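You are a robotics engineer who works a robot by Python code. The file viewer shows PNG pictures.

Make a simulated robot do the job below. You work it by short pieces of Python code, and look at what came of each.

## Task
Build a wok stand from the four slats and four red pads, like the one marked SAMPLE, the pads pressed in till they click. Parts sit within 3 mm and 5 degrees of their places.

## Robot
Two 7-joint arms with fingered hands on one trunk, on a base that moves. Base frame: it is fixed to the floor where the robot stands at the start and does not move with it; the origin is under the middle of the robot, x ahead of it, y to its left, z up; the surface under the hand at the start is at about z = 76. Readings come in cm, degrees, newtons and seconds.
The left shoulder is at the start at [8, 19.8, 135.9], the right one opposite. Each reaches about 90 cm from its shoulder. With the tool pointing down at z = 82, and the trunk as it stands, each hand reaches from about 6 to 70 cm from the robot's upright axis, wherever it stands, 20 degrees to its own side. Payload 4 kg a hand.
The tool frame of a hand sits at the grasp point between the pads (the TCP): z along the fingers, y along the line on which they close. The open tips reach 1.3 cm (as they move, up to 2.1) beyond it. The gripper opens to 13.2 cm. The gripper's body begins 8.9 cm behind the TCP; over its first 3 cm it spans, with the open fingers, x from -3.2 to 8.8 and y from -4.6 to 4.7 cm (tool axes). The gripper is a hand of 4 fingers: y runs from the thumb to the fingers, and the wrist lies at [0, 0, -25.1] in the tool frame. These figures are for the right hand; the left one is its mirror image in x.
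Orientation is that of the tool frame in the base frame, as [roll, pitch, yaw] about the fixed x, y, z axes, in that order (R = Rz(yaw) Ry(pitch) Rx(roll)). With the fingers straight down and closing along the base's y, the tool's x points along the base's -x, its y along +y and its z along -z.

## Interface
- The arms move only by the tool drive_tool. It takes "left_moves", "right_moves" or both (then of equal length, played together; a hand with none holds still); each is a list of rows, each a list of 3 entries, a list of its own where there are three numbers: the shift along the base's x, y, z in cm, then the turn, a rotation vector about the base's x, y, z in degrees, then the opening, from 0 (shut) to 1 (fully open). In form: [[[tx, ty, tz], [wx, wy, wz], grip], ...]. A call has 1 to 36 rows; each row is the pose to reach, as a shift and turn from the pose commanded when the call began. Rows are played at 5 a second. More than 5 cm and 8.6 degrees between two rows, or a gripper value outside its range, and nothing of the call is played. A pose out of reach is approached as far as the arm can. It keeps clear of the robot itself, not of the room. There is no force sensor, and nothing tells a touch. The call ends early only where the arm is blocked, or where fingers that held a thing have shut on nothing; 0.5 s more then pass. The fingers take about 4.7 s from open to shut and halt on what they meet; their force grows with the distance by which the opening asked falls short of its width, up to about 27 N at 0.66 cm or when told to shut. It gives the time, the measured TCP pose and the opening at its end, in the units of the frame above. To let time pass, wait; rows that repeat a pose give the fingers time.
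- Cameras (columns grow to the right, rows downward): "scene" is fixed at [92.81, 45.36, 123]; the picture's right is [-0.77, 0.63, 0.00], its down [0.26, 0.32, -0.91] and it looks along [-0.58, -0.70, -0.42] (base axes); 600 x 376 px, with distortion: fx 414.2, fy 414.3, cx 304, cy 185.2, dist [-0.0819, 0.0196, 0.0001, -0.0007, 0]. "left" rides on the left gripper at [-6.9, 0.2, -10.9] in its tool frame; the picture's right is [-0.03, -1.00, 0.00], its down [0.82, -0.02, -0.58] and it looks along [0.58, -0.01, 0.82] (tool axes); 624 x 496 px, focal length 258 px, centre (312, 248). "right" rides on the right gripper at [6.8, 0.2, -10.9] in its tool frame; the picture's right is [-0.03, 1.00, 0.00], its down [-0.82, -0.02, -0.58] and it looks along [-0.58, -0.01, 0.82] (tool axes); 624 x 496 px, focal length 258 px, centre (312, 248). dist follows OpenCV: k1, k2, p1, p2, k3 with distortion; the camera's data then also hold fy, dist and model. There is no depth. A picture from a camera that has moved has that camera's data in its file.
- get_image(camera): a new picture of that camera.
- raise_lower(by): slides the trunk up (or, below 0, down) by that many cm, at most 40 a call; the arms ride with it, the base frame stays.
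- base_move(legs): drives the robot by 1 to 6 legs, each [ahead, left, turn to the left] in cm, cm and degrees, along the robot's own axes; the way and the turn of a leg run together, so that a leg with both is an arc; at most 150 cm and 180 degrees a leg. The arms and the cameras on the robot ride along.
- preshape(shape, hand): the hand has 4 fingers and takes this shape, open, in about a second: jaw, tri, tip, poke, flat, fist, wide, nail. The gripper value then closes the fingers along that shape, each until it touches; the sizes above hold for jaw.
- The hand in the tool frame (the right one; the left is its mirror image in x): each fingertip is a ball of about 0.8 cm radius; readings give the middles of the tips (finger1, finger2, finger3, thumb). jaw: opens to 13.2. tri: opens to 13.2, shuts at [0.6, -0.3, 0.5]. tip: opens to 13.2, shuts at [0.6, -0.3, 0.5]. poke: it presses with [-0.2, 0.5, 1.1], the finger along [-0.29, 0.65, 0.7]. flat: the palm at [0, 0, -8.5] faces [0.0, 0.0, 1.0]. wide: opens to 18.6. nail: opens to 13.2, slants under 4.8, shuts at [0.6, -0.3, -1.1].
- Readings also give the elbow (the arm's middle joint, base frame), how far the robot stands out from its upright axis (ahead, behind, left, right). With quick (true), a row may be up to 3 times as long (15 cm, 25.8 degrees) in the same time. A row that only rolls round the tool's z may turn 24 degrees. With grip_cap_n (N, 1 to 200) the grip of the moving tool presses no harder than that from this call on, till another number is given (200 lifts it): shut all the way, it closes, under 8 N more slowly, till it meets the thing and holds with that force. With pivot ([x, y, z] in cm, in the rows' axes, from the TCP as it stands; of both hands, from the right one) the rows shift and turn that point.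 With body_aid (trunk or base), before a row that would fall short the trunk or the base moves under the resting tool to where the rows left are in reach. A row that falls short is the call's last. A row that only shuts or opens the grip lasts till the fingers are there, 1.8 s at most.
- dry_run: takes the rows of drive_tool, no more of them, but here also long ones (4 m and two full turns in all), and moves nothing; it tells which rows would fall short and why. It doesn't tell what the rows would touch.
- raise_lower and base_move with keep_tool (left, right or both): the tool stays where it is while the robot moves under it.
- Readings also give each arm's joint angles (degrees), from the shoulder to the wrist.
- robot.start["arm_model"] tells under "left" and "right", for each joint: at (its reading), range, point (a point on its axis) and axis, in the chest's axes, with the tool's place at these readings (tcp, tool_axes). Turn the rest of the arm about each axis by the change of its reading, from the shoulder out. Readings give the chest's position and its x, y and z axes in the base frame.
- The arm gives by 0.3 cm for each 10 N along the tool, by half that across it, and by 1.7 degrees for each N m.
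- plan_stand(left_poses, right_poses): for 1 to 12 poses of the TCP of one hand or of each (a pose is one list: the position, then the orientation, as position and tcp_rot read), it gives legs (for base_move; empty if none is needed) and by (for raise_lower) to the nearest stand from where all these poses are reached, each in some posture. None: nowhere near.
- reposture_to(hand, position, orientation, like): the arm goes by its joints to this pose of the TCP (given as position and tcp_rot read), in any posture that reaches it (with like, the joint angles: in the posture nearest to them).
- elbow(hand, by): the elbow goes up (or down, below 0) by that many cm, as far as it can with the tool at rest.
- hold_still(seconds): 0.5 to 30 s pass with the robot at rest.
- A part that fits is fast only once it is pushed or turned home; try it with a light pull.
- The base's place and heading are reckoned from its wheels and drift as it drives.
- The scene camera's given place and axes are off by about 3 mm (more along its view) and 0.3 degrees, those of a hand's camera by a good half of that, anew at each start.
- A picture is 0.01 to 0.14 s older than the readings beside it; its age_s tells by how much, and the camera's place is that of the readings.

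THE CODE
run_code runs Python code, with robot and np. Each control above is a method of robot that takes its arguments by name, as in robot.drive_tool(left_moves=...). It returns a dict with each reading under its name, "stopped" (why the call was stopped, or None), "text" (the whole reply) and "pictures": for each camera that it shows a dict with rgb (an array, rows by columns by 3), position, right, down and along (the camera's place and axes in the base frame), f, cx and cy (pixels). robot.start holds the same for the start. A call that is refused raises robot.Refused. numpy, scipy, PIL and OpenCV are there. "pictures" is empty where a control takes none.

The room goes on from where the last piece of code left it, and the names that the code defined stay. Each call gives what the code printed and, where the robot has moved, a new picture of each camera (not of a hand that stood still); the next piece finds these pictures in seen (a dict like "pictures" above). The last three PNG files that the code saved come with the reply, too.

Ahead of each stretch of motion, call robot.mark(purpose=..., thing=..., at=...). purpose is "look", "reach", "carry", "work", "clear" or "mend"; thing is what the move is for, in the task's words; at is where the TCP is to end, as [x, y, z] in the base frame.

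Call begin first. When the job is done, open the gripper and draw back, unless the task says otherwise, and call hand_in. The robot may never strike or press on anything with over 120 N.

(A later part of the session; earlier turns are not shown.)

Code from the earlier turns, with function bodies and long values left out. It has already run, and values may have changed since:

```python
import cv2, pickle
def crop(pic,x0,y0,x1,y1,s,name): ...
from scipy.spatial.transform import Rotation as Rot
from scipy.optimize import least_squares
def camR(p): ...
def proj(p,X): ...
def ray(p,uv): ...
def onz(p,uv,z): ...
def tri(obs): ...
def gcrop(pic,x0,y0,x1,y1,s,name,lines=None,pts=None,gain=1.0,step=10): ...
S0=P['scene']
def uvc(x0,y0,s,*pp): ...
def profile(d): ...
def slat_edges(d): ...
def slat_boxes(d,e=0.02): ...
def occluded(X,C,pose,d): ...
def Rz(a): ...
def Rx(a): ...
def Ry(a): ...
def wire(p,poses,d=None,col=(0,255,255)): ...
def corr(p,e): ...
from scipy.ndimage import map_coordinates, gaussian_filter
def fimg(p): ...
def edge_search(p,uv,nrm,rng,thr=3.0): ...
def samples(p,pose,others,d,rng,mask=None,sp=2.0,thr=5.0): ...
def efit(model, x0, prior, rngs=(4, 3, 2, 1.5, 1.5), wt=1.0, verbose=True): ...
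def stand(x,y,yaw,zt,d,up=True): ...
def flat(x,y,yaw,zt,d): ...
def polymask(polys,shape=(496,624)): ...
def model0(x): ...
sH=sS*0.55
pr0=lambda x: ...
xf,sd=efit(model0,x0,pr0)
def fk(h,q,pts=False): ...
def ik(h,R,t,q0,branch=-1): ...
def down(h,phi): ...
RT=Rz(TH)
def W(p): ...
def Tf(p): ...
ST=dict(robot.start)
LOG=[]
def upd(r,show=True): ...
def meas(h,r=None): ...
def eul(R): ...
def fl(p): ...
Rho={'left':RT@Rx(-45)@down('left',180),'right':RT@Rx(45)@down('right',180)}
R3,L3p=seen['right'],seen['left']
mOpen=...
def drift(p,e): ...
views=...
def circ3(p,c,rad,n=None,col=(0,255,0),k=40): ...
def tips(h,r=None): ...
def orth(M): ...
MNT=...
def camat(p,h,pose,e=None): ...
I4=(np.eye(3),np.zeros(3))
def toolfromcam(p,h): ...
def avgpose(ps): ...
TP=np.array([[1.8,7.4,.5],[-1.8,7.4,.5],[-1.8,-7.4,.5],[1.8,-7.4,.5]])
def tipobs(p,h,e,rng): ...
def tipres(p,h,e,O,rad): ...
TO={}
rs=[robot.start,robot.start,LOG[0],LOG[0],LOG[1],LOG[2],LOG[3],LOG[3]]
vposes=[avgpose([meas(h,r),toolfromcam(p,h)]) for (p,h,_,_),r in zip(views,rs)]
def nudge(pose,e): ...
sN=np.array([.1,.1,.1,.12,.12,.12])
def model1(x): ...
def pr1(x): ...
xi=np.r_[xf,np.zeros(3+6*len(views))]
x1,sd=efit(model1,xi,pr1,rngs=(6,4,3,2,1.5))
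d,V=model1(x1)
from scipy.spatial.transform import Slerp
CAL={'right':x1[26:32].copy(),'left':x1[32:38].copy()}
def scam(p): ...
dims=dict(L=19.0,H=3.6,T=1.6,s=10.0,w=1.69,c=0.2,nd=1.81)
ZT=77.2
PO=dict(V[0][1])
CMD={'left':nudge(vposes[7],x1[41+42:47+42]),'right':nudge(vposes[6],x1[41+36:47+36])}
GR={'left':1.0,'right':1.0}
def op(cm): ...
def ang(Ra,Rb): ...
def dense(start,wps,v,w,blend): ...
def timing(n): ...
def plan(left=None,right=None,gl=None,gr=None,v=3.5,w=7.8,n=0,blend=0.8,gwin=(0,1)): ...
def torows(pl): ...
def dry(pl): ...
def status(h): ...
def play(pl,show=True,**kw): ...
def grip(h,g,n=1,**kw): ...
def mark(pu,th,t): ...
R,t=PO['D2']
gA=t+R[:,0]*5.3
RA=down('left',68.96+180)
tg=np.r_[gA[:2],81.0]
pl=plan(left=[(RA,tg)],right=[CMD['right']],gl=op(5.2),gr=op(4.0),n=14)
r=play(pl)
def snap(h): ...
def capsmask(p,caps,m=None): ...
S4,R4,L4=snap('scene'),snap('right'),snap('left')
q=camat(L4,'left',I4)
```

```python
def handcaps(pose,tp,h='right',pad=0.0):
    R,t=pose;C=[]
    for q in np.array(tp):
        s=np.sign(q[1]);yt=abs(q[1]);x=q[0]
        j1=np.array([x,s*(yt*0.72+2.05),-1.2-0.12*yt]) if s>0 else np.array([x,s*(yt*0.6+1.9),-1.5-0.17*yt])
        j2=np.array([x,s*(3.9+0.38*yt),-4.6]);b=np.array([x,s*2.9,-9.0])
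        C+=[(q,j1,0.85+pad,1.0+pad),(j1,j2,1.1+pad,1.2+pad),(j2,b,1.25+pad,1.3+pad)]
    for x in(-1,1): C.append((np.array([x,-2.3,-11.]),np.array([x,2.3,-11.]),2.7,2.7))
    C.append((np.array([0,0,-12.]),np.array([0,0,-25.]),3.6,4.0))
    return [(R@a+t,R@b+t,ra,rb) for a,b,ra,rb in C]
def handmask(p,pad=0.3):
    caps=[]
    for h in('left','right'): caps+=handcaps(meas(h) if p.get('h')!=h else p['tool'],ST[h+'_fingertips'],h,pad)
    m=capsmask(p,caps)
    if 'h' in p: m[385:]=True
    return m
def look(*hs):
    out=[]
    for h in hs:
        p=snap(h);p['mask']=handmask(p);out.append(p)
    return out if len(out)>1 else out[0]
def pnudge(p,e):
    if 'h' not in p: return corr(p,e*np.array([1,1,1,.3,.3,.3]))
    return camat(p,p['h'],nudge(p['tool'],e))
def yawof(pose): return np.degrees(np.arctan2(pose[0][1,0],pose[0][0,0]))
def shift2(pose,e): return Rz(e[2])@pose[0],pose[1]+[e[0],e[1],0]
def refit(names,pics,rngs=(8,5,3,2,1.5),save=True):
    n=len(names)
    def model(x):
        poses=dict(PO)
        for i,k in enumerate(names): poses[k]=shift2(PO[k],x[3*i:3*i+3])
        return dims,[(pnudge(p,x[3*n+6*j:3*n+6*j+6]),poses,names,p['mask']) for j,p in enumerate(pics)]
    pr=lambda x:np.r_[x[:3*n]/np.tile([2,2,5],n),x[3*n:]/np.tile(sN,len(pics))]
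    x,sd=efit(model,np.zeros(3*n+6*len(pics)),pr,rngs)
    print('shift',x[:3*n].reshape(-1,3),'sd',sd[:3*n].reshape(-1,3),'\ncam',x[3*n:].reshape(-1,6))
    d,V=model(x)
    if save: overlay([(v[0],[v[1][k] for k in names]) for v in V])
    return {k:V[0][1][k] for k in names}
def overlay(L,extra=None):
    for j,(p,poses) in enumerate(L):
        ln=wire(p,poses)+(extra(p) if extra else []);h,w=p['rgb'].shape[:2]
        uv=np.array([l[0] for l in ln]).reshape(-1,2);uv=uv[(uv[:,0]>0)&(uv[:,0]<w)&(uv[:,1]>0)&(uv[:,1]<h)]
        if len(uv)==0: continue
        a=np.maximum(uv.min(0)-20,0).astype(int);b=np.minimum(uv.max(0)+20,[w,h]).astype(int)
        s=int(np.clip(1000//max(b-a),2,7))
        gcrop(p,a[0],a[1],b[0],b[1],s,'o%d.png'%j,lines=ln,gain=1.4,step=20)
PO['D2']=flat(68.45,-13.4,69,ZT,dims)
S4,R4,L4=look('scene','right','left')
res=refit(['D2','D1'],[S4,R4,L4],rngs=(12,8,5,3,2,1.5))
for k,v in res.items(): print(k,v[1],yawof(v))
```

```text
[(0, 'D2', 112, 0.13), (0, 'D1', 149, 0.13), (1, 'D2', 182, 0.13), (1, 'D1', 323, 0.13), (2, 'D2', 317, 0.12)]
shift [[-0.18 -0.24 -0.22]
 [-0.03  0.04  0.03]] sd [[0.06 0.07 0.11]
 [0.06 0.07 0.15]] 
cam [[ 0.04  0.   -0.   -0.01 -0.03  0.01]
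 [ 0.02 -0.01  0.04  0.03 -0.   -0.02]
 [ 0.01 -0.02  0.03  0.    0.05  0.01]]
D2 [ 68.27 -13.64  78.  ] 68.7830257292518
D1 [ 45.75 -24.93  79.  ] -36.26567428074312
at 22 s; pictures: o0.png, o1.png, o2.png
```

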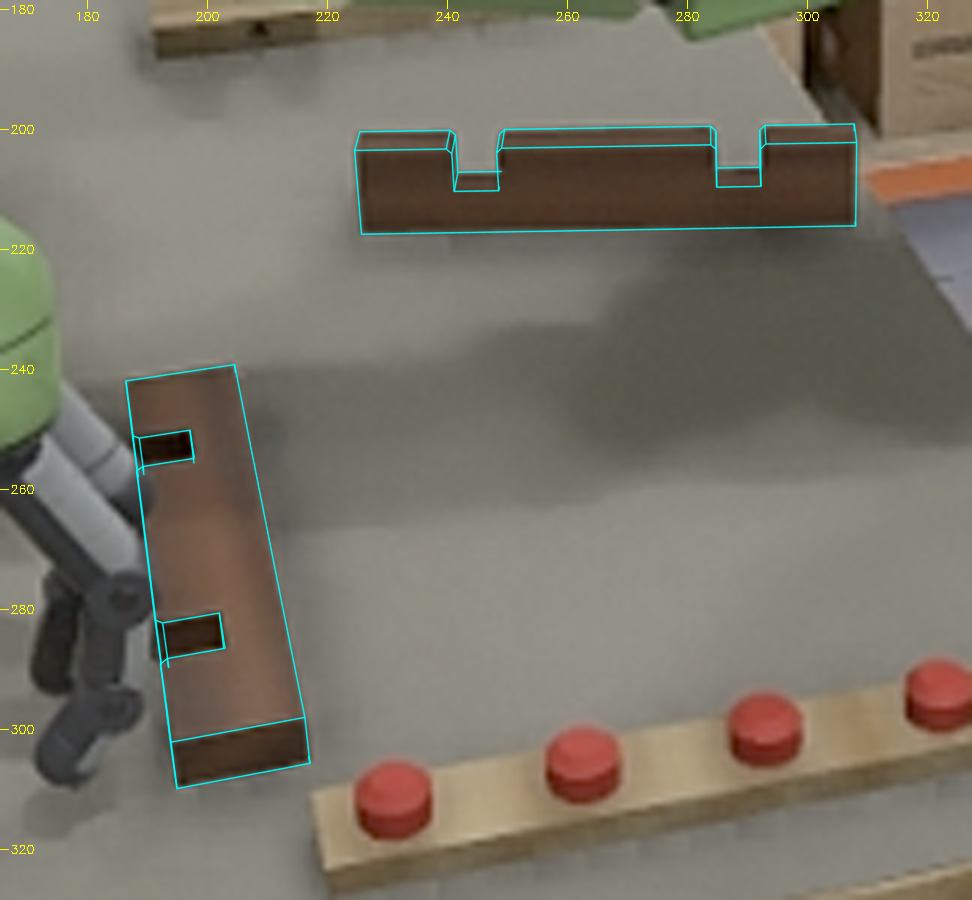

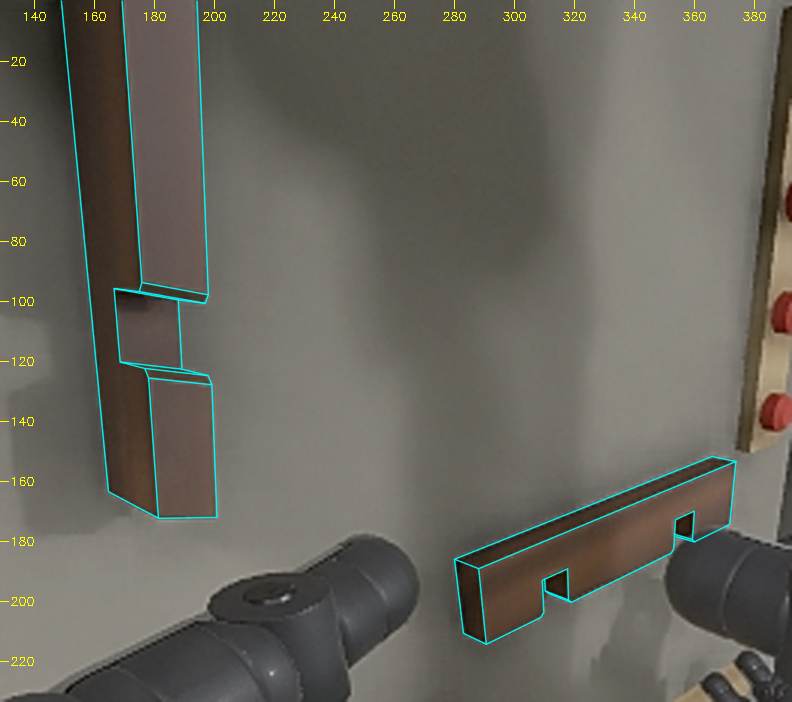

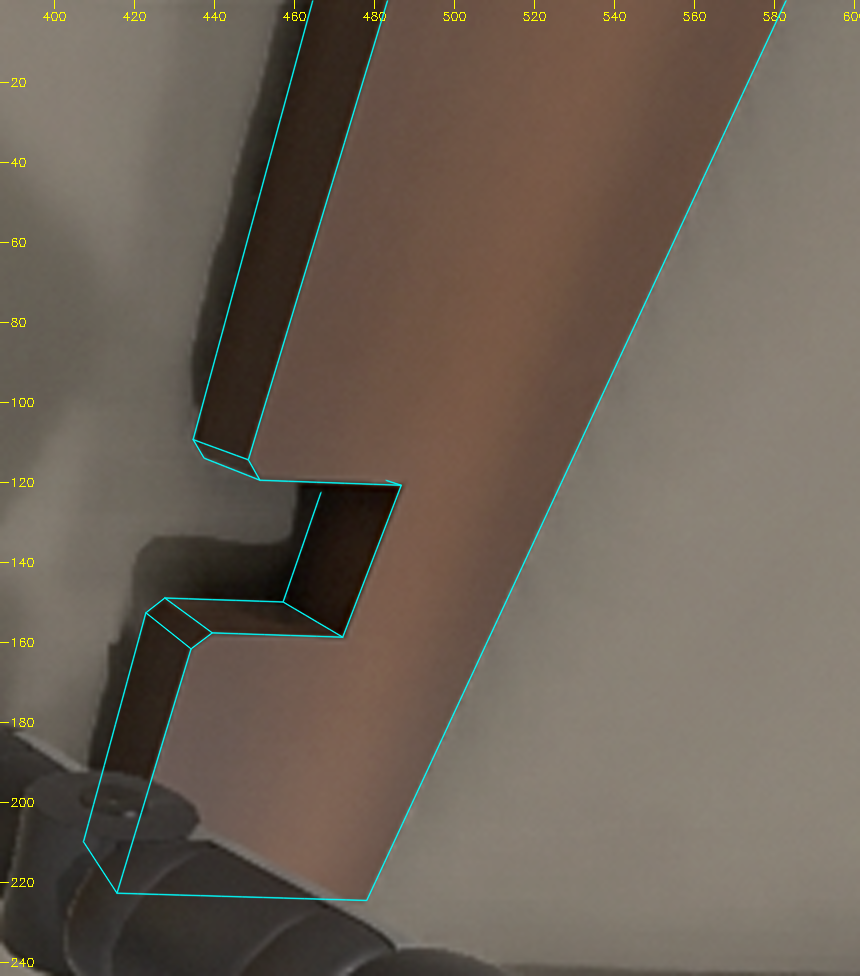

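```python
PO['D2']=res['D2']
R,t=PO['D2'];gA=t+R[:,0]*5.3;RA=down('left',yawof(PO['D2'])+180)
c=CMD['left'][1];tg=np.r_[gA[:2],78.7]
pl=plan(left=[(RA,np.r_[(c[:2]+gA[:2])/2,82.2]),(RA,np.r_[gA[:2],82.0]),(RA,tg)],v=1.8,blend=0.5)
print(np.array([p[1] for p in pl['left']]))
mark('reach','dark slat lying flat',tg)
r=play(pl)
res=refit(['D2'],look('scene','right','left'))
```

```text
[[78.2  -8.09 81.2 ]
 [76.93 -8.18 81.55]
 [75.34 -8.31 81.95]
 [73.72 -8.43 82.14]
 [72.09 -8.56 82.08]
 [70.69 -8.66 81.77]
 [70.21 -8.7  80.58]
 [70.19 -8.7  79.28]
 [70.19 -8.7  78.7 ]]
left t 24.5 pos [70.01 -8.66 78.93] err [-0.18  0.04  0.23] rot err [ 0.19 -0.07  0.52] open 5.12 
   tips [[-1.82, 3.43, 0.5], [1.81, 3.34, 0.41], [1.82, -3.27, 0.59], [-1.83, -3.45, 0.48]] q [-1.3, 10.2, 48.1, 48.4, 50.4, -135.4, 53.8]
[(0, 'D2', 112, 0.12), (1, 'D2', 159, 0.12), (2, 'D2', 357, 0.14)]
shift [[ 0.01 -0.01  0.03]] sd [[0.07 0.07 0.12]] 
cam [[ 0.01  0.02  0.    0.01 -0.01  0.  ]
 [ 0.03 -0.02  0.03  0.01 -0.02 -0.01]
 [-0.02  0.01 -0.08  0.02 -0.   -0.01]]
at 24 s; pictures: scene, left, o0.png, o1.png, o2.png
```

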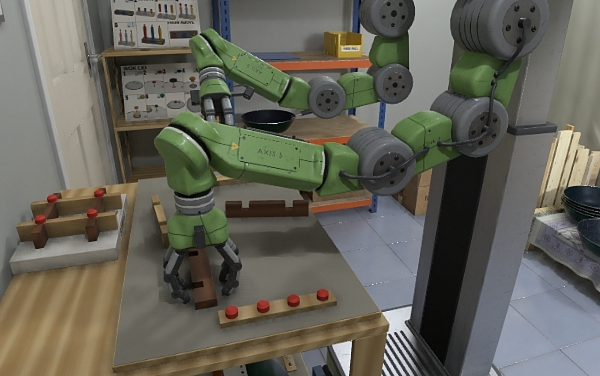

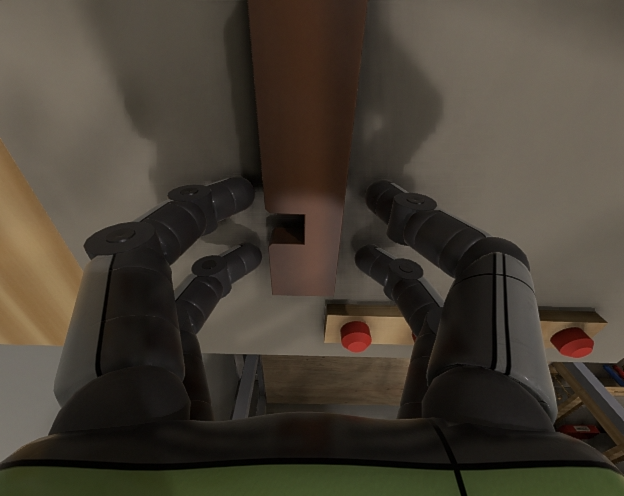

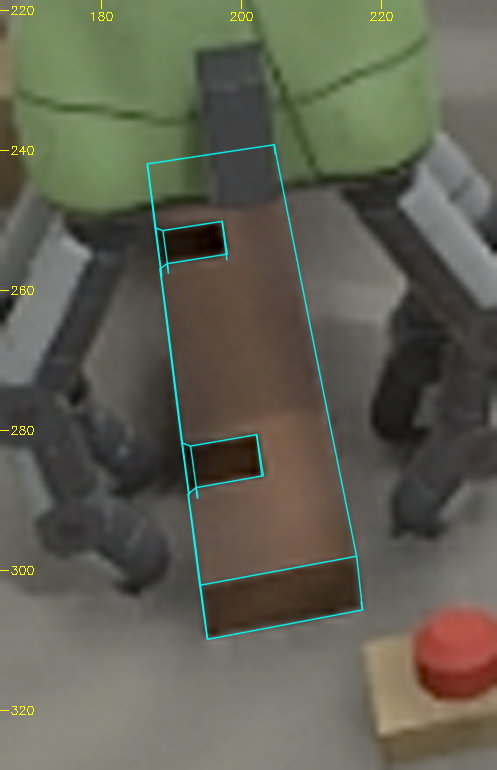

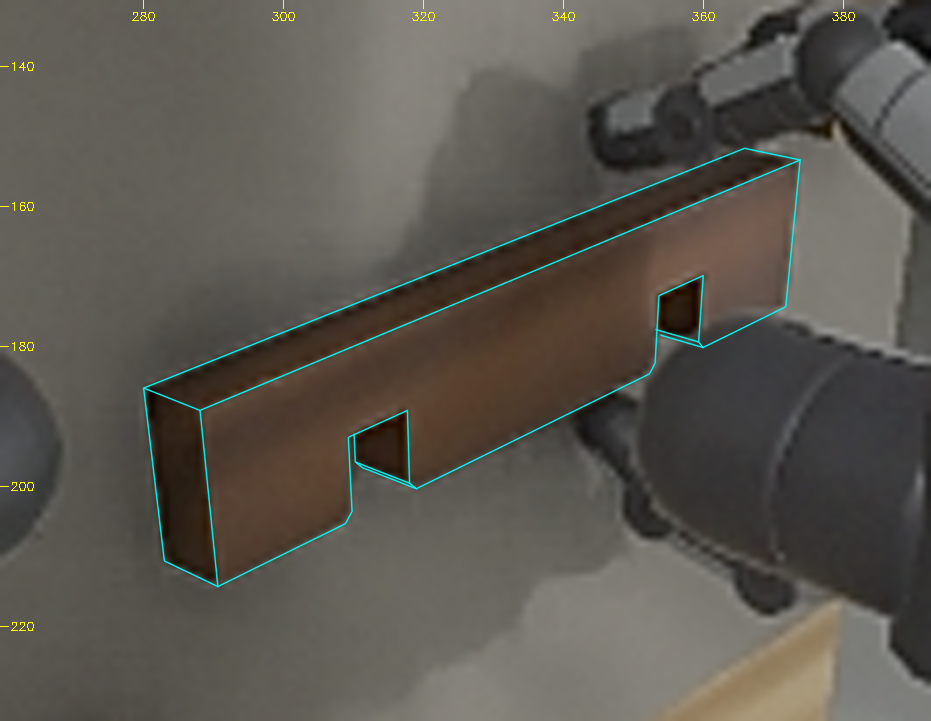

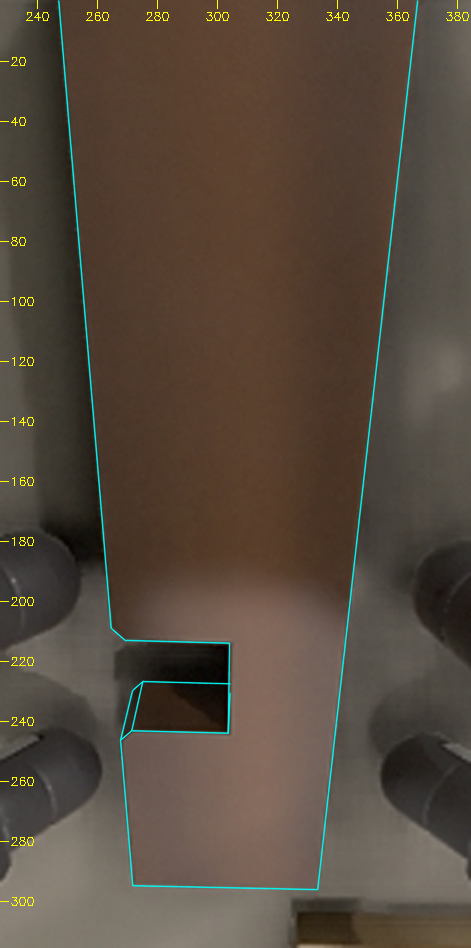

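```python
def mul(a,b): return a[0]@b[0],a[0]@b[1]+a[1]
def inv(a): return a[0].T,-a[0].T@a[1]
def up(p,dz): return p[0],p[1]+[0,0,dz]
def back(p,d): return p[0],p[1]-p[0][:,2]*d
def spheres(caps,k=7):
    s=np.linspace(0,1,k)
    return np.concatenate([a+s[:,None]*(b-a) for a,b,_,_ in caps]),np.concatenate([ra+s*(rb-ra) for _,_,ra,rb in caps])
def jawtips(cm): return np.array([[x,s*(cm/2+.8),.5] for x,s in((1.8,1),(-1.8,1),(-1.8,-1),(1.8,-1))])
def hh(pa,oa,pb,ob):
    A,ra=spheres(handcaps(pa,jawtips(oa)));B,rb=spheres(handcaps(pb,jawtips(ob)))
    return (np.linalg.norm(A[:,None]-B[None],axis=2)-ra[:,None]-rb[None]).min()
def hs(pa,oa,sl):
    A,ra=spheres(handcaps(pa,jawtips(oa)));q=np.abs((A-sl[1])@sl[0])-[9.5,.8,1.8]
    return (np.linalg.norm(np.maximum(q,0),axis=1)-ra).min()
mark('reach','dark slat lying flat',tg)
play({'left':[(RA,tg+[0.1,-0.03,-0.08],0.0)]*5},grip_cap_n=20)
INH=mul(inv(CMD['left']),PO['D2']);print(INH)
HOa=(Rho['left'],W([52+5.3,-2,90])-Rho['left'][:,2]*0.7)
pl=plan(left=[up(CMD['left'],5),(Slerp([0,1],Rot.from_matrix([RA,HOa[0]]))(0.5).as_matrix(),W([58,12,89])),HOa],v=2.5)
print(len(pl['left']),[round(min(hh(p[:2],3.6,CMD['right'],4),hs(CMD['right'],4,mul(p[:2],INH))),1) for p in pl['left']])
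dry(pl)
if 3.0<ST['left_opening']<3.8:
    mark('carry','dark slat',HOa[1]);r=play(pl)
```

```text
left t 25.9 pos [70.15 -8.61 78.74] err [-0.14  0.12  0.12] rot err [ 0.06 -0.13  0.52] open 3.09 
   tips [[-1.78, 2.43, 0.48], [1.83, 2.46, 0.57], [1.77, -2.32, 0.45], [-1.82, -2.12, 0.45]] q [-1.2, 10.4, 47.9, 48.3, 50.2, -135.1, 53.5]
(array([[ 1., -0.,  0.],
       [-0., -0.,  1.],
       [ 0., -1., -0.]]), array([-5.31, -0.1 ,  0.62]))
17 [np.float64(18.2), np.float64(17.0), np.float64(15.4), np.float64(13.6), np.float64(11.9), np.float64(10.1), np.float64(8.7), np.float64(7.9), np.float64(7.0), np.float64(6.4), np.float64(6.1), np.float64(6.2), np.float64(6.2), np.float64(5.8), np.float64(4.1), np.float64(2.8), np.float64(2.3)]
every row is in reach
left fingertips at the last pose, as now bent (base frame): [[59.1, -28.4, 91.9], [62.4, -29.7, 91.9], [63.6, -26.7, 88.6], [60.3, -25.4, 88.6]]
left t 29.7 pos [ 61.41 -27.24  90.53] err [-0.19 -0.09  0.04] rot err [-0.22 -0.02  0.2 ] open 3.09 
   tips [[-1.78, 2.43, 0.48], [1.83, 2.46, 0.57], [1.73, -2.23, 0.5], [-1.82, -2.12, 0.45]] q [-4.2, 12.8, 44.2, 59.3, 95.9, -132.7, -18.9]
at 30 s; pictures: scene, left
```

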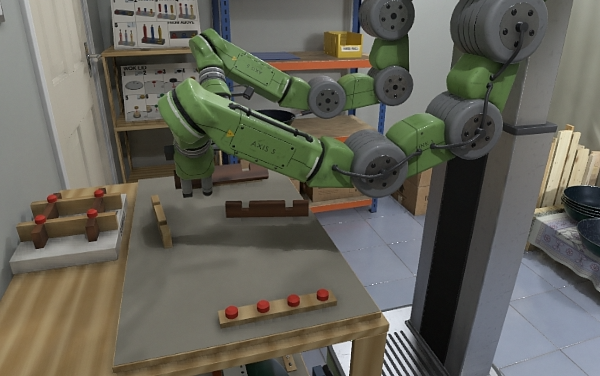

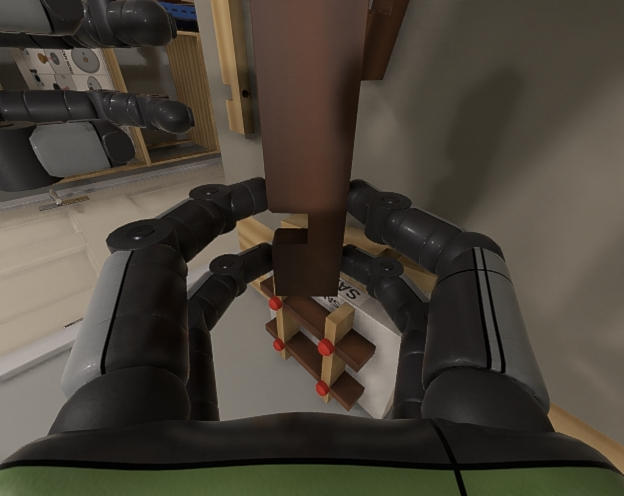

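```python
def lnudge(pose,e): return pose[0]@Rot.from_rotvec(np.radians(e[3:6])).as_matrix(),pose[1]+pose[0]@e[:3]
def fit6(guess,pics,names=(),rngs=(8,5,3,2,1.5),sig=(1,1,1,6,6,6),save=True,osig=(.5,.5,2),only=None):
    n=len(names);k0=6+3*n
    def model(x):
        poses=dict(PO);poses['H']=lnudge(guess,x[:6])
        for i,k in enumerate(names): poses[k]=shift2(PO[k],x[6+3*i:9+3*i])
        return dims,[(pnudge(p,x[k0+6*j:k0+6*j+6]),poses,(only or {}).get(j,['H']+list(names)),p['mask']) for j,p in enumerate(pics)]
    pr=lambda x:np.r_[x[:6]/sig,x[6:k0]/np.tile(osig,n),x[k0:]/np.tile(sN,len(pics))]
    x,sd=efit(model,np.zeros(k0+6*len(pics)),pr,rngs)
    print('held',x[:6],'sd',sd[:6])
    if n: print('others',x[6:k0].reshape(-1,3))
    print('cam',x[k0:].reshape(-1,6))
    d,V=model(x)
    if save: overlay([(v[0],[v[1][k] for k in ['H']+list(names)]) for v in V])
    tools={p['h']:nudge(p['tool'],x[k0+6*j:k0+6*j+6]) for j,p in enumerate(pics) if 'h' in p}
    return V[0][1],tools
def rv(R): return np.degrees(Rot.from_matrix(R).as_rotvec())
def perr(a,b): return np.r_[a[1]-b[1],rv(a[0]@b[0].T)]
del PO['D2']
pics=look('scene','right','left')
ps,tl=fit6(mul(pics[2]['tool'],INH),pics)
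for h in tl: print(h,perr(tl[h],CMD[h]))
print(mul(inv(tl['right']),ps['H']))
GB=(np.diag([-1.,1,-1]),np.array([-0.9,0,1.2]))
if ps['H'][0][:,0]@RT[:,0]<0: print('flip!')
tb=mul(ps['H'],GB);print(perr(tb,CMD['right']),hh(tl['left'],3.2,tb,4),hh(tl['left'],5,tb,1.3))
```

```text
[(0, 'H', 97, 0.14), (1, 'H', 293, 0.13), (2, 'H', 292, 0.13)]
held [-0.07 -0.09  0.13 -0.36  0.31  0.22] sd [0.06 0.07 0.06 0.29 0.13 0.13]
cam [[ 0.   -0.02  0.   -0.02 -0.   -0.  ]
 [ 0.01 -0.1  -0.02 -0.01 -0.01 -0.  ]
 [-0.    0.11 -0.   -0.    0.   -0.02]]
right [-0.05 -0.02 -0.06 -0.06  0.01  0.04]
left [-0.16  0.01  0.07 -0.26  0.04  0.17]
(array([[-1.  ,  0.01, -0.01],
       [ 0.01,  1.  ,  0.01],
       [ 0.01,  0.01, -1.  ]]), array([-0.85,  0.67,  7.59]))
[ 1.84  4.61 -4.08 -0.72  0.3   0.61] 0.2939410218209879 0.31192660234953573
at 30 s; pictures: o0.png, o1.png, o2.png
```

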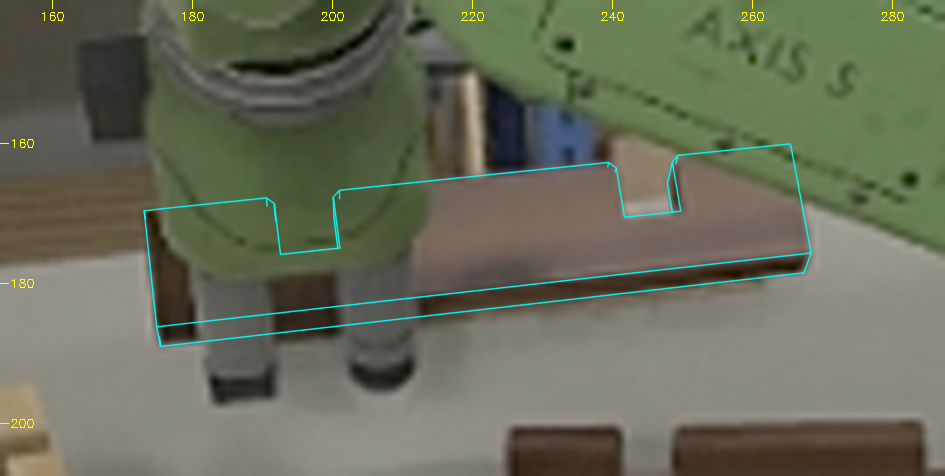

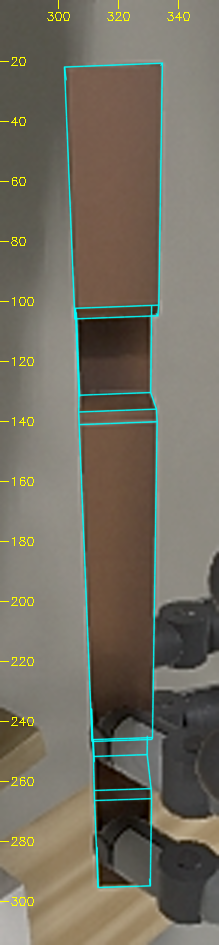

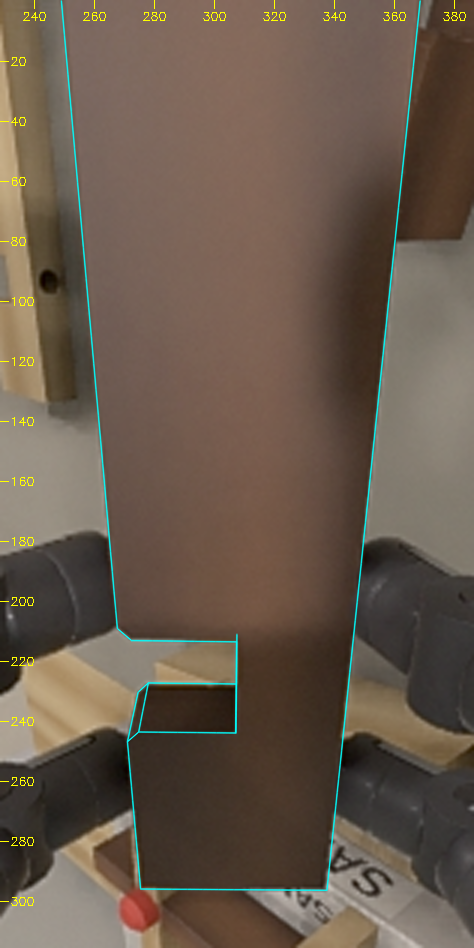

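```python
GB=(np.diag([-1.,1,-1]),np.array([-1.2,0,1.1]))
tb=mul(ps['H'],GB);HP=ps['H']
pl=plan(right=[back(tb,2.5),tb],v=1.5,blend=0.5)
t=robot.dry_run(**torows(pl))['text'];print(t)
if t.startswith('every row'):
    mark('reach','dark slat',tb[1]);r=play(pl)
    pics=look('scene','right','left')
    ps,tl=fit6(HP,pics,save=False)
    for h in tl: print(h,perr(tl[h],CMD[h]))
    e=mul(inv(tl['right']),mul(ps['H'],GB));print('needed in tool',e[1],rv(e[0]))
```

```text
every row is in reach
right fingertips at the last pose, as now bent (base frame): [[54.1, -23.1, 92.4], [57.4, -24.4, 92.4], [55.9, -28.2, 88.5], [52.6, -26.8, 88.5]]
right t 31.4 pos [ 54.87 -25.83  90.78] err [ 0.    0.12 -0.08] rot err [-0.14  0.16  0.03] open 3.93 
   tips [[1.84, 2.8, 0.47], [-1.74, 2.87, 0.56], [-1.8, -2.73, 0.5], [1.81, -2.8, 0.45]] q [1.0, -7.8, 64.8, 60.5, 104.6, -143.4, -14.8]
[(0, 'H', 71, 0.15), (1, 'H', 373, 0.16), (2, 'H', 217, 0.13)]
held [ 0.02  0.03 -0.01  0.14  0.11  0.05] sd [0.06 0.07 0.06 0.3  0.13 0.12]
cam [[-0.01 -0.04  0.   -0.03  0.01 -0.  ]
 [ 0.   -0.08 -0.06 -0.   -0.01  0.  ]
 [ 0.    0.1   0.02 -0.    0.   -0.02]]
right [-0.01 -0.05 -0.09 -0.17  0.18  0.05]
left [-0.13  0.05  0.08 -0.26  0.05  0.33]
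needed in tool [-0.01  0.12 -0.02] [-0.37  0.   -0.09]
at 31 s; pictures: scene, right
```

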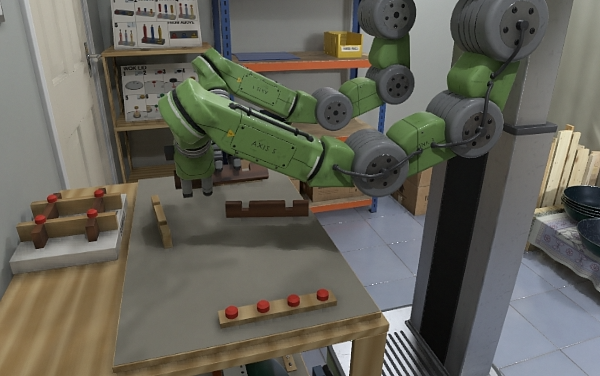

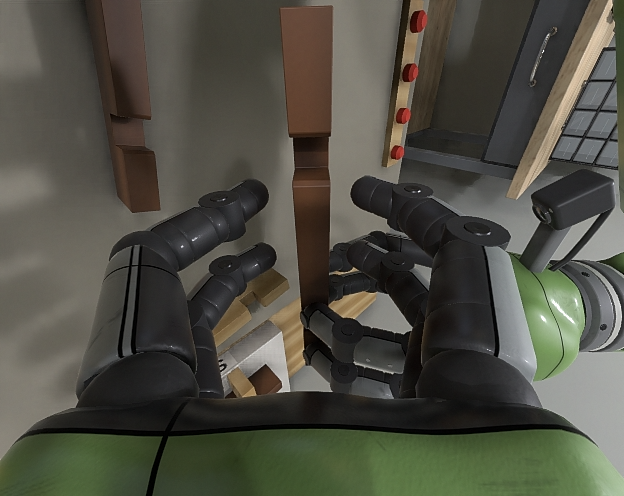

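```python
mark('reach','dark slat',tb[1])
t2=lnudge(CMD['right'],np.array([0,0.08,0,0,0,0]))
play({'right':[t2+(0.0,)]*6},grip_cap_n=22)
assert 0.9<ST['right_opening']<1.8
park=(Rho['left'],W([45,17,97]))
mark('clear','dark slat',park[1])
grip('left',op(5.0))
pl=plan(left=[back(CMD['left'],8),park],gl=op(4.0),gwin=(0.5,1))
print([round(float(min(hh(p[:2],5,CMD['right'],1.2),hs(p[:2],5,ps['H']))),1) for p in pl['left']])
dry(pl)
play(pl)
pics=look('scene','right','left')
ps,tl=fit6(mul(pics[1]['tool'],inv(GB)),pics,['D1'])
INH=mul(inv(tl['right']),ps['H']);print(INH[1],rv(INH[0]@GB[0]))
```

```text
right t 34.3 pos [ 54.8  -25.85  90.94] err [-0.09  0.05  0.02] rot err [-0.1   0.25  0.13] open 1.14 
   tips [[1.85, 1.41, 0.37], [-1.77, 1.37, 0.48], [-1.8, -1.26, 0.45], [1.81, -1.1, 0.55]] q [1.0, -7.9, 65.0, 60.4, 104.8, -143.6, -14.6]
left t 35.5 pos [ 61.43 -27.19  90.53] err [-0.17 -0.04  0.04] rot err [-0.19  0.08  0.4 ] open 5.03 
   tips [[-1.75, 3.28, 0.52], [1.77, 3.39, 0.64], [1.82, -3.21, 0.5], [-1.76, -3.33, 0.58]] q [-4.1, 12.7, 43.9, 59.4, 95.6, -132.3, -19.3]
[0.8, 1.2, 2.7, 4.7, 7.3, 9.6, 12.0, 14.0, 14.9]
left hand would fall short: row 7, 8, 9 (row 7: joint 3, 6 at its end (1 is at the shoulder); short by 0.9 cm and 0.0 degrees; the last pose is in reach with the trunk moved by 10.0 cm; with body_aid the robot looks for a place from which the rows are in reach)
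left fingertips at the last pose, as now bent (base frame): [[54.5, -7.2, 99.1], [57.9, -8.6, 99.0], [59.6, -4.2, 94.4], [56.3, -2.8, 94.4]]
left t 37.5 pos [59.03 -9.88 96.78] err [ 1.71 -4.54 -0.22] rot err [-0.28  0.11  0.5 ] open 4.49 
   tips [[-1.75, 2.97, 0.5], [1.83, 2.96, 0.57], [1.84, -2.86, 0.52], [-1.8, -3.02, 0.5]] q [16.2, -17.4, 94.4, 38.6, 126.3, -165.0, -5.9]
[(0, 'H', 74, 0.13), (0, 'D1', 147, 0.14), (1, 'H', 399, 0.21), (1, 'D1', 387, 0.12), (2, 'H', 223, 0.13), (2, 'D1', 259, 0.22)]
held [ 0.06  0.05  0.08 -0.01 -0.12 -1.04] sd [0.06 0.05 0.05 0.3  0.11 0.1 ]
others [[-0.06 -0.12 -0.08]]
cam [[-0.01 -0.04  0.01 -0.04  0.01  0.  ]
 [-0.04 -0.07 -0.01  0.01  0.02  0.03]
 [ 0.05  0.09 -0.02  0.07 -0.1  -0.03]]
[-1.27  0.11  1.07] [ 0.01 -0.15  1.04]
at 38 s; pictures: scene, right, left, o0.png, o1.png, o2.png
```

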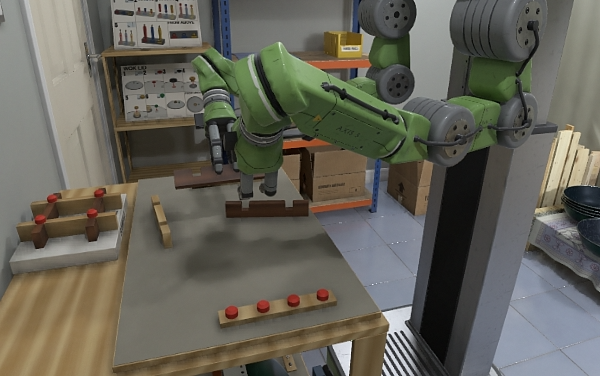

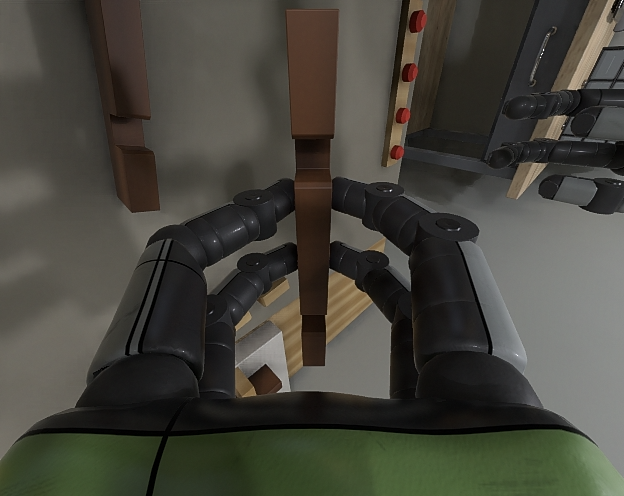

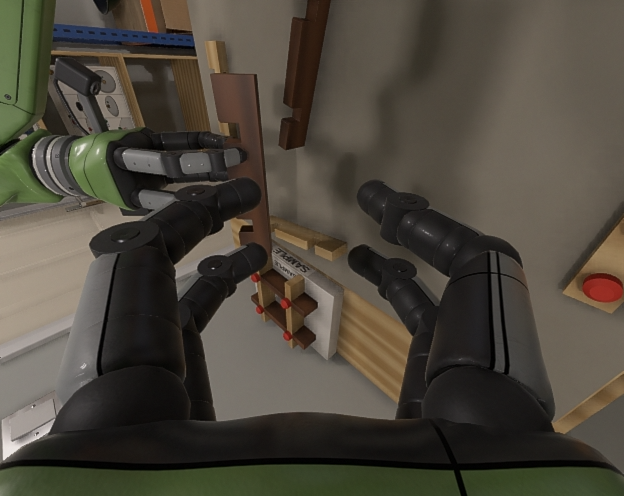

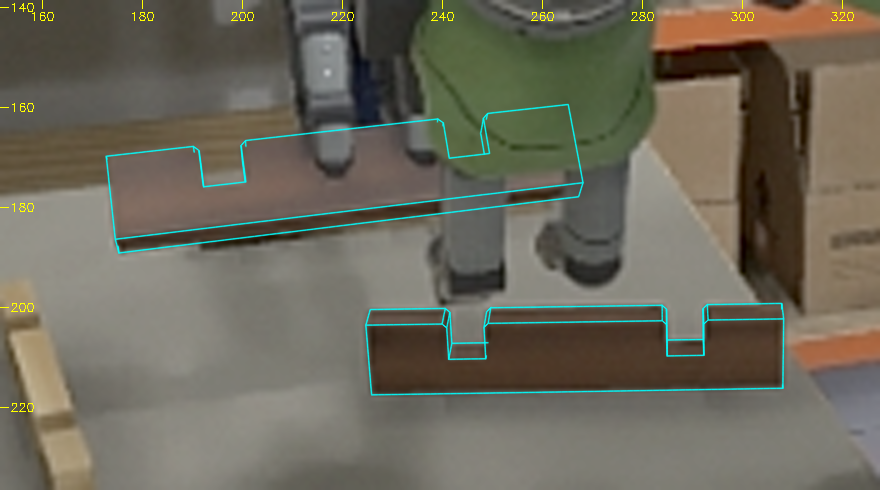

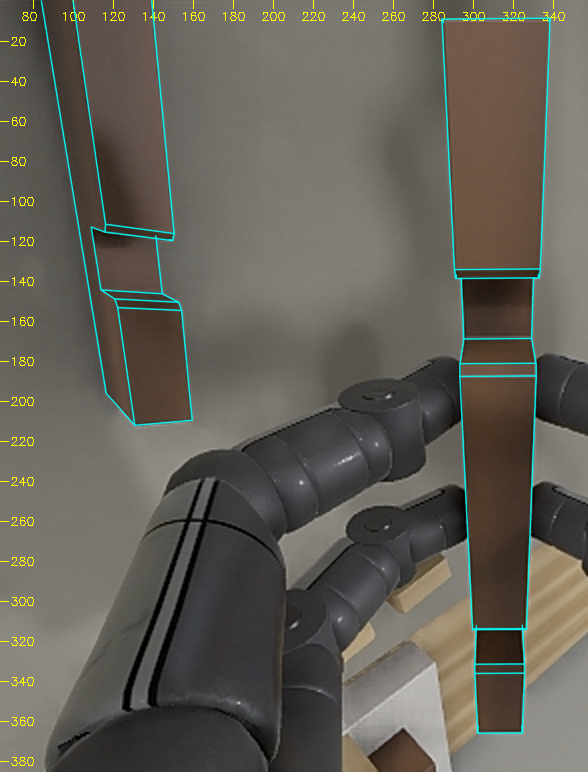

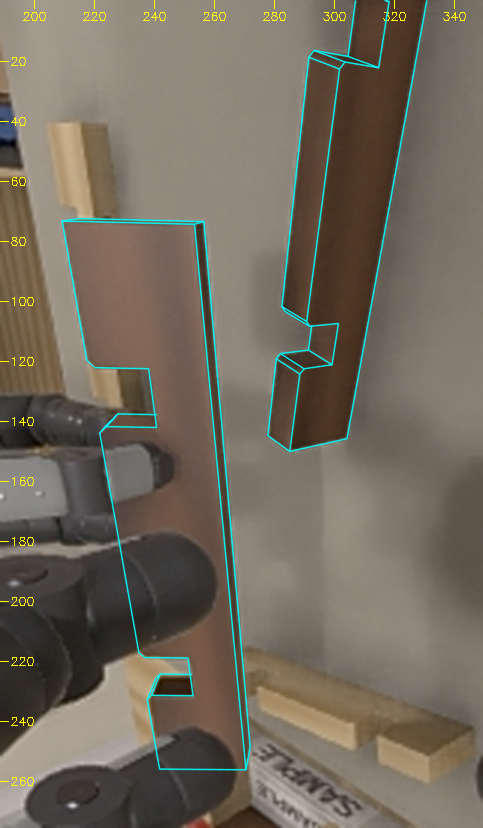

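```python
import re,ast
def cmdpos(h):
    out=[]
    for k in range(5):
        o=0.02*k
        t=robot.dry_run(**{h+'_moves':[[[o,o,-1+o],[0,0,0],float(GR[h])]]})['text']
        m=re.search(h+r' fingertips at the last pose[^\[]*(\[\[.*?\]\])',t)
        out.append(np.array(ast.literal_eval(m.group(1)))-[o,o,-1+o])
    return np.mean(out,0).mean(0)-CMD[h][0]@np.array(ST[h+'_fingertips']).mean(0)
print(cmdpos('left'),pl['left'][6][1],meas('left')[1]);print(cmdpos('right'),CMD['right'][1],meas('right')[1])
print([l['text'] for l in LOG if 'short' in l['text']][-1][:600])
def ok(pl):
    t=robot.dry_run(**torows({h:(L if len(L)<=36 else L[len(L)%2==0::2]) for h,L in pl.items()}))['text']
    if not t.startswith('every row'): print(t)
    return t.startswith('every row')
```

```text
[58.88 -9.57 96.8 ] [58.77 -9.08 96.81] [59.03 -9.88 96.78]
[ 54.91 -25.91  90.91] [ 54.89 -25.9   90.92] [ 54.85 -25.96  90.79]
time: 37.5
left_position: [59.03, -9.88, 96.78]
left_tcp_rot: [134.7, 0.0, -22.0]
left_opening: 4.49
left_shape: jaw
left_fingertips: [[-1.75, 2.97, 0.5], [1.83, 2.96, 0.57], [1.84, -2.86, 0.52], [-1.8, -3.02, 0.5]]
left_joint angles: [16.2, -17.4, 94.4, 38.6, 126.3, -165.0, -5.9]
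left_elbow: [36.55, 10.02, 104.69]
left hand out of reach, approached as far as the arm can: row 7 (row 7: joint 3, 6 at its end (1 is at the shoulder); short by 0.6 cm and 0.0 degrees)
right_position: [54.85, -25.96, 90.79]
right_tcp_rot: [135.8, -0.2, 158.1]
right_opening: 1.2
right_shape: jaw
right_fingertips: [[1
at 38 s; pictures: scene
```

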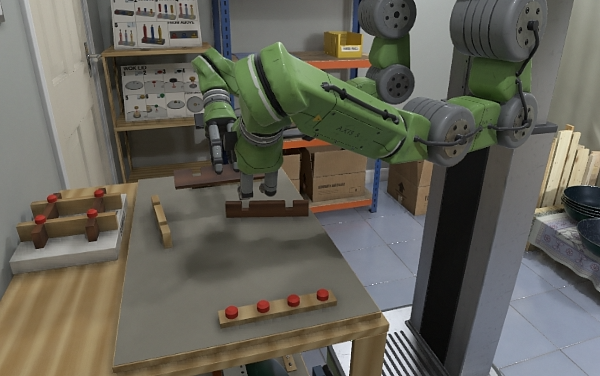

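```python
CMD['left']=(CMD['left'][0],np.array([58.88,-9.57,96.8]));GR['left']=op(4.5)
PO['D1']=stand(45.74,-25.0,-36.32,ZT,dims)
def D2goal(D1): return mul(D1,(np.eye(3),np.array([0,10.,0])))
goal=mul(D2goal(PO['D1']),inv(INH))
park=(RT@Rx(-40)@down('left',180),W([47,19,90]))
mid=(Slerp([0,1],Rot.from_matrix([CMD['right'][0],goal[0]]))(0.95).as_matrix(),goal[1]+[0.5,-0.5,5])
pl=plan(right=[mid,up(goal,1.0)],left=[(Rho['left'],W([48,18,93])),park],gl=op(4.0),v=2.2)
print([round(float(min(hh(a[:2],4.5,b[:2],1.2),hs(a[:2],4.5,mul(b[:2],INH)))),1) for a,b in zip(pl['left'],pl['right'])])
if ok(pl):
    mark('carry','dark slat',goal[1]);play(pl)
    pics=look('scene','right','left')
    ps,tl=fit6(mul(pics[1]['tool'],INH),pics,['D1'])
    for h in tl: print(h,perr(tl[h],CMD[h]))
    e=mul(inv(ps['D1']),ps['H']);print('rel',e[1],rv(e[0]))
```

```text
[11.5, 10.9, 9.8, 8.9, 8.1, 7.5, 7.1, 6.7, 6.5, 6.4]
left t 40.6 pos [59.91 -4.25 90.09] err [-0.02  0.01  0.09] rot err [-0.2  0.3  0.3] open 4.02 
   tips [[-1.81, 2.86, 0.5], [1.83, 2.72, 0.58], [1.76, -2.77, 0.49], [-1.79, -2.78, 0.49]] q [21.8, -19.5, 88.9, 40.0, 118.2, -164.8, -17.9]
right t 40.6 pos [ 50.54 -16.19  81.19] err [-0.02  0.11  0.12] rot err [-0.14  0.52 -0.12] open 1.22 
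   tips [[1.85, 1.41, 0.37], [-1.77, 1.37, 0.48], [-1.8, -1.26, 0.45], [1.9, -1.02, 0.43]] q [-34.7, -12.5, 70.5, 53.3, 58.3, -145.7, 15.6]
[(0, 'H', 87, 0.13), (0, 'D1', 57, 0.12), (1, 'H', 416, 0.13), (1, 'D1', 461, 0.14), (2, 'H', 158, 0.14), (2, 'D1', 86, 0.25)]
held [-0.02 -0.02 -0.1  -0.39 -0.03 -0.19] sd [0.06 0.07 0.02 0.33 0.13 0.1 ]
others [[-0.05 -0.09  0.16]]
cam [[-0.01 -0.07  0.01 -0.04  0.   -0.01]
 [-0.02 -0.   -0.11  0.05 -0.01 -0.02]
 [ 0.04  0.05 -0.09  0.12 -0.07  0.05]]
right [ 0.    0.04  0.06 -0.08  0.45 -0.14]
left [ 0.08  0.08 -0.03 -0.08  0.14  0.29]
rel [-0.02 10.12  1.06] [-0.76  0.26 -0.47]
at 41 s; pictures: scene, right, left, o0.png, o1.png, o2.png
```

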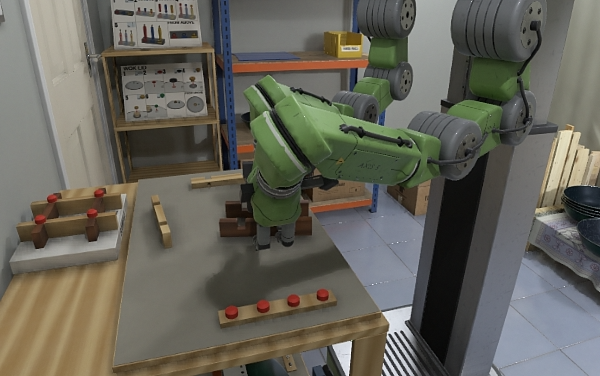

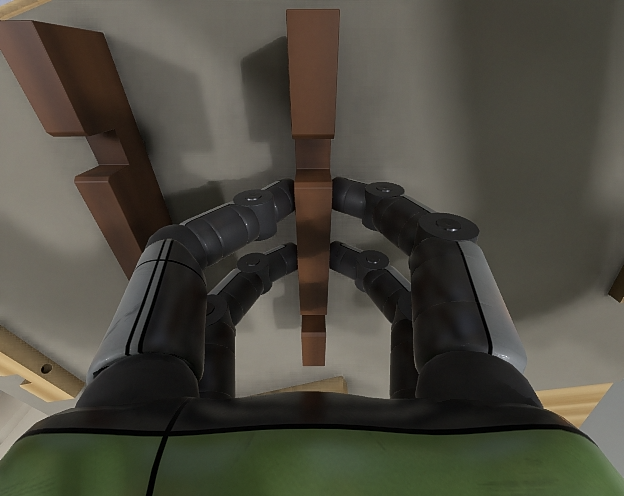

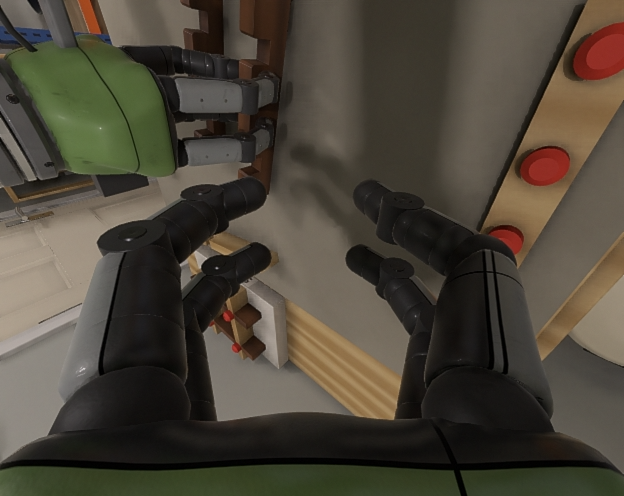

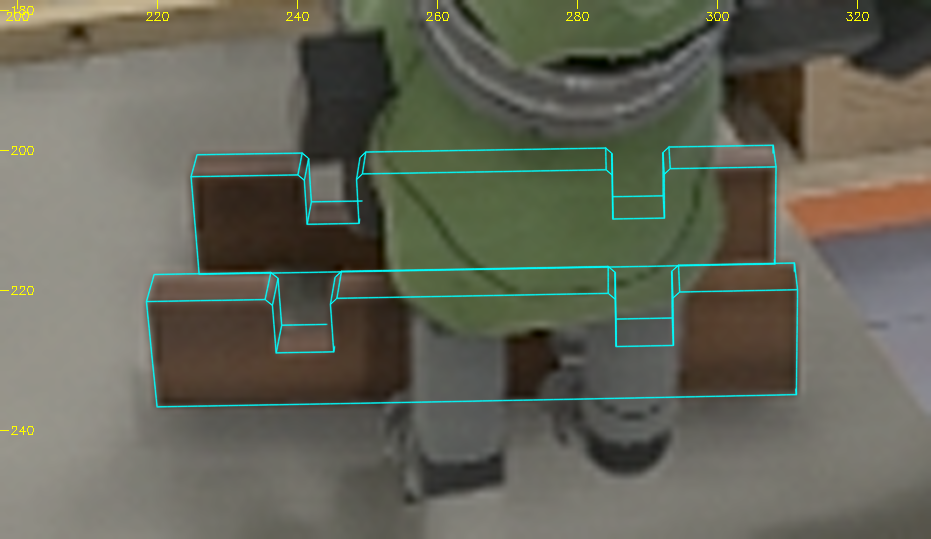

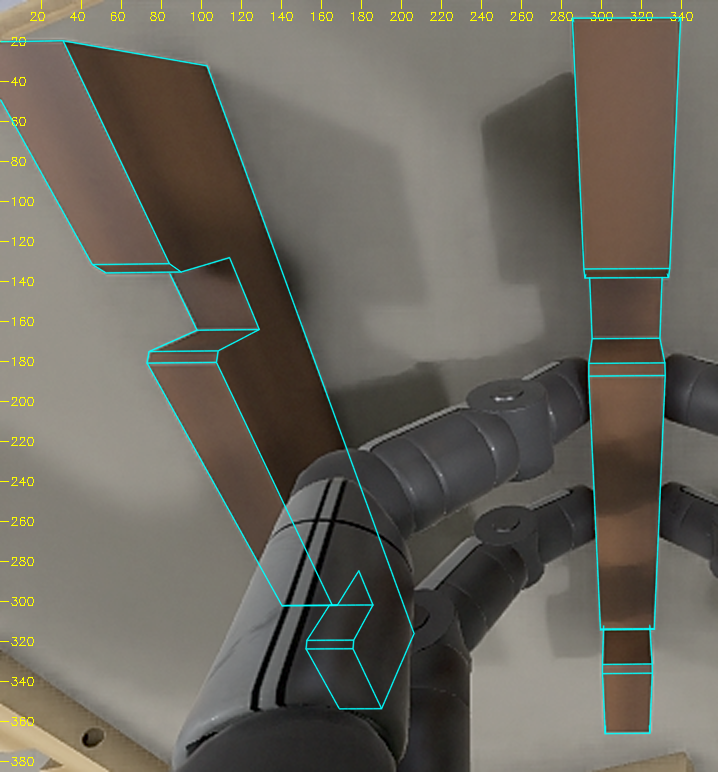

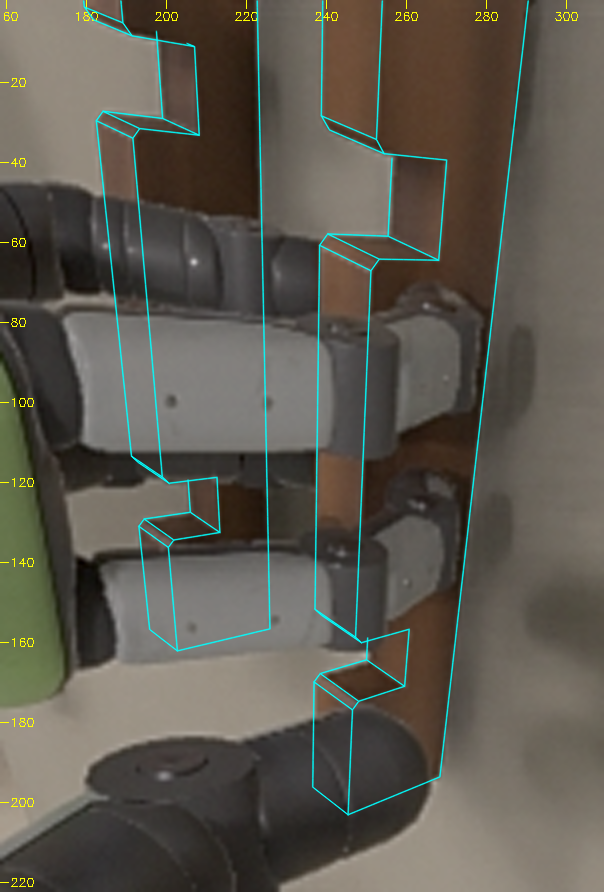

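```python
def correct(h,cur,want): return mul(mul(want,inv(cur)),CMD[h])
PO['D1']=ps['D1']
want=up(D2goal(ps['D1']),-0.03)
tg=correct('right',ps['H'],want)
play(plan(right=[tg],n=3))
pics=look('scene','right','left')
ps,tl=fit6(want,pics,['D1'],save=False)
for h in tl: print(h,perr(tl[h],CMD[h]))
e=mul(inv(ps['D1']),ps['H']);print('rel',e[1],rv(e[0]))
```

```text
right t 41.6 pos [ 50.45 -16.34  80.06] err [-0.04  0.09  0.09] rot err [-0.29  0.23  0.01] open 1.23 
   tips [[1.85, 1.41, 0.37], [-1.77, 1.37, 0.48], [-1.8, -1.26, 0.45], [1.9, -1.02, 0.43]] q [-34.5, -13.3, 68.1, 56.1, 56.3, -142.9, 12.9]
[(0, 'H', 87, 0.13), (0, 'D1', 56, 0.12), (1, 'H', 414, 0.13), (1, 'D1', 470, 0.15), (2, 'H', 169, 0.14), (2, 'D1', 82, 0.21)]
held [-0.12 -0.03  0.09 -0.26 -0.23  0.04] sd [0.06 0.07 0.02 0.37 0.13 0.1 ]
others [[-0.02 -0.03 -0.  ]]
cam [[ 0.01 -0.08  0.01 -0.05 -0.01 -0.01]
 [ 0.01 -0.01 -0.04  0.09 -0.01 -0.03]
 [ 0.03  0.04 -0.08  0.08 -0.06  0.04]]
right [-0.12  0.09  0.13 -0.22  0.17 -0.08]
left [ 0.02  0.11  0.02 -0.12  0.14  0.29]
rel [-0.13 10.02  0.06] [-0.26 -0.23  0.04]
at 42 s; pictures: scene, right
```

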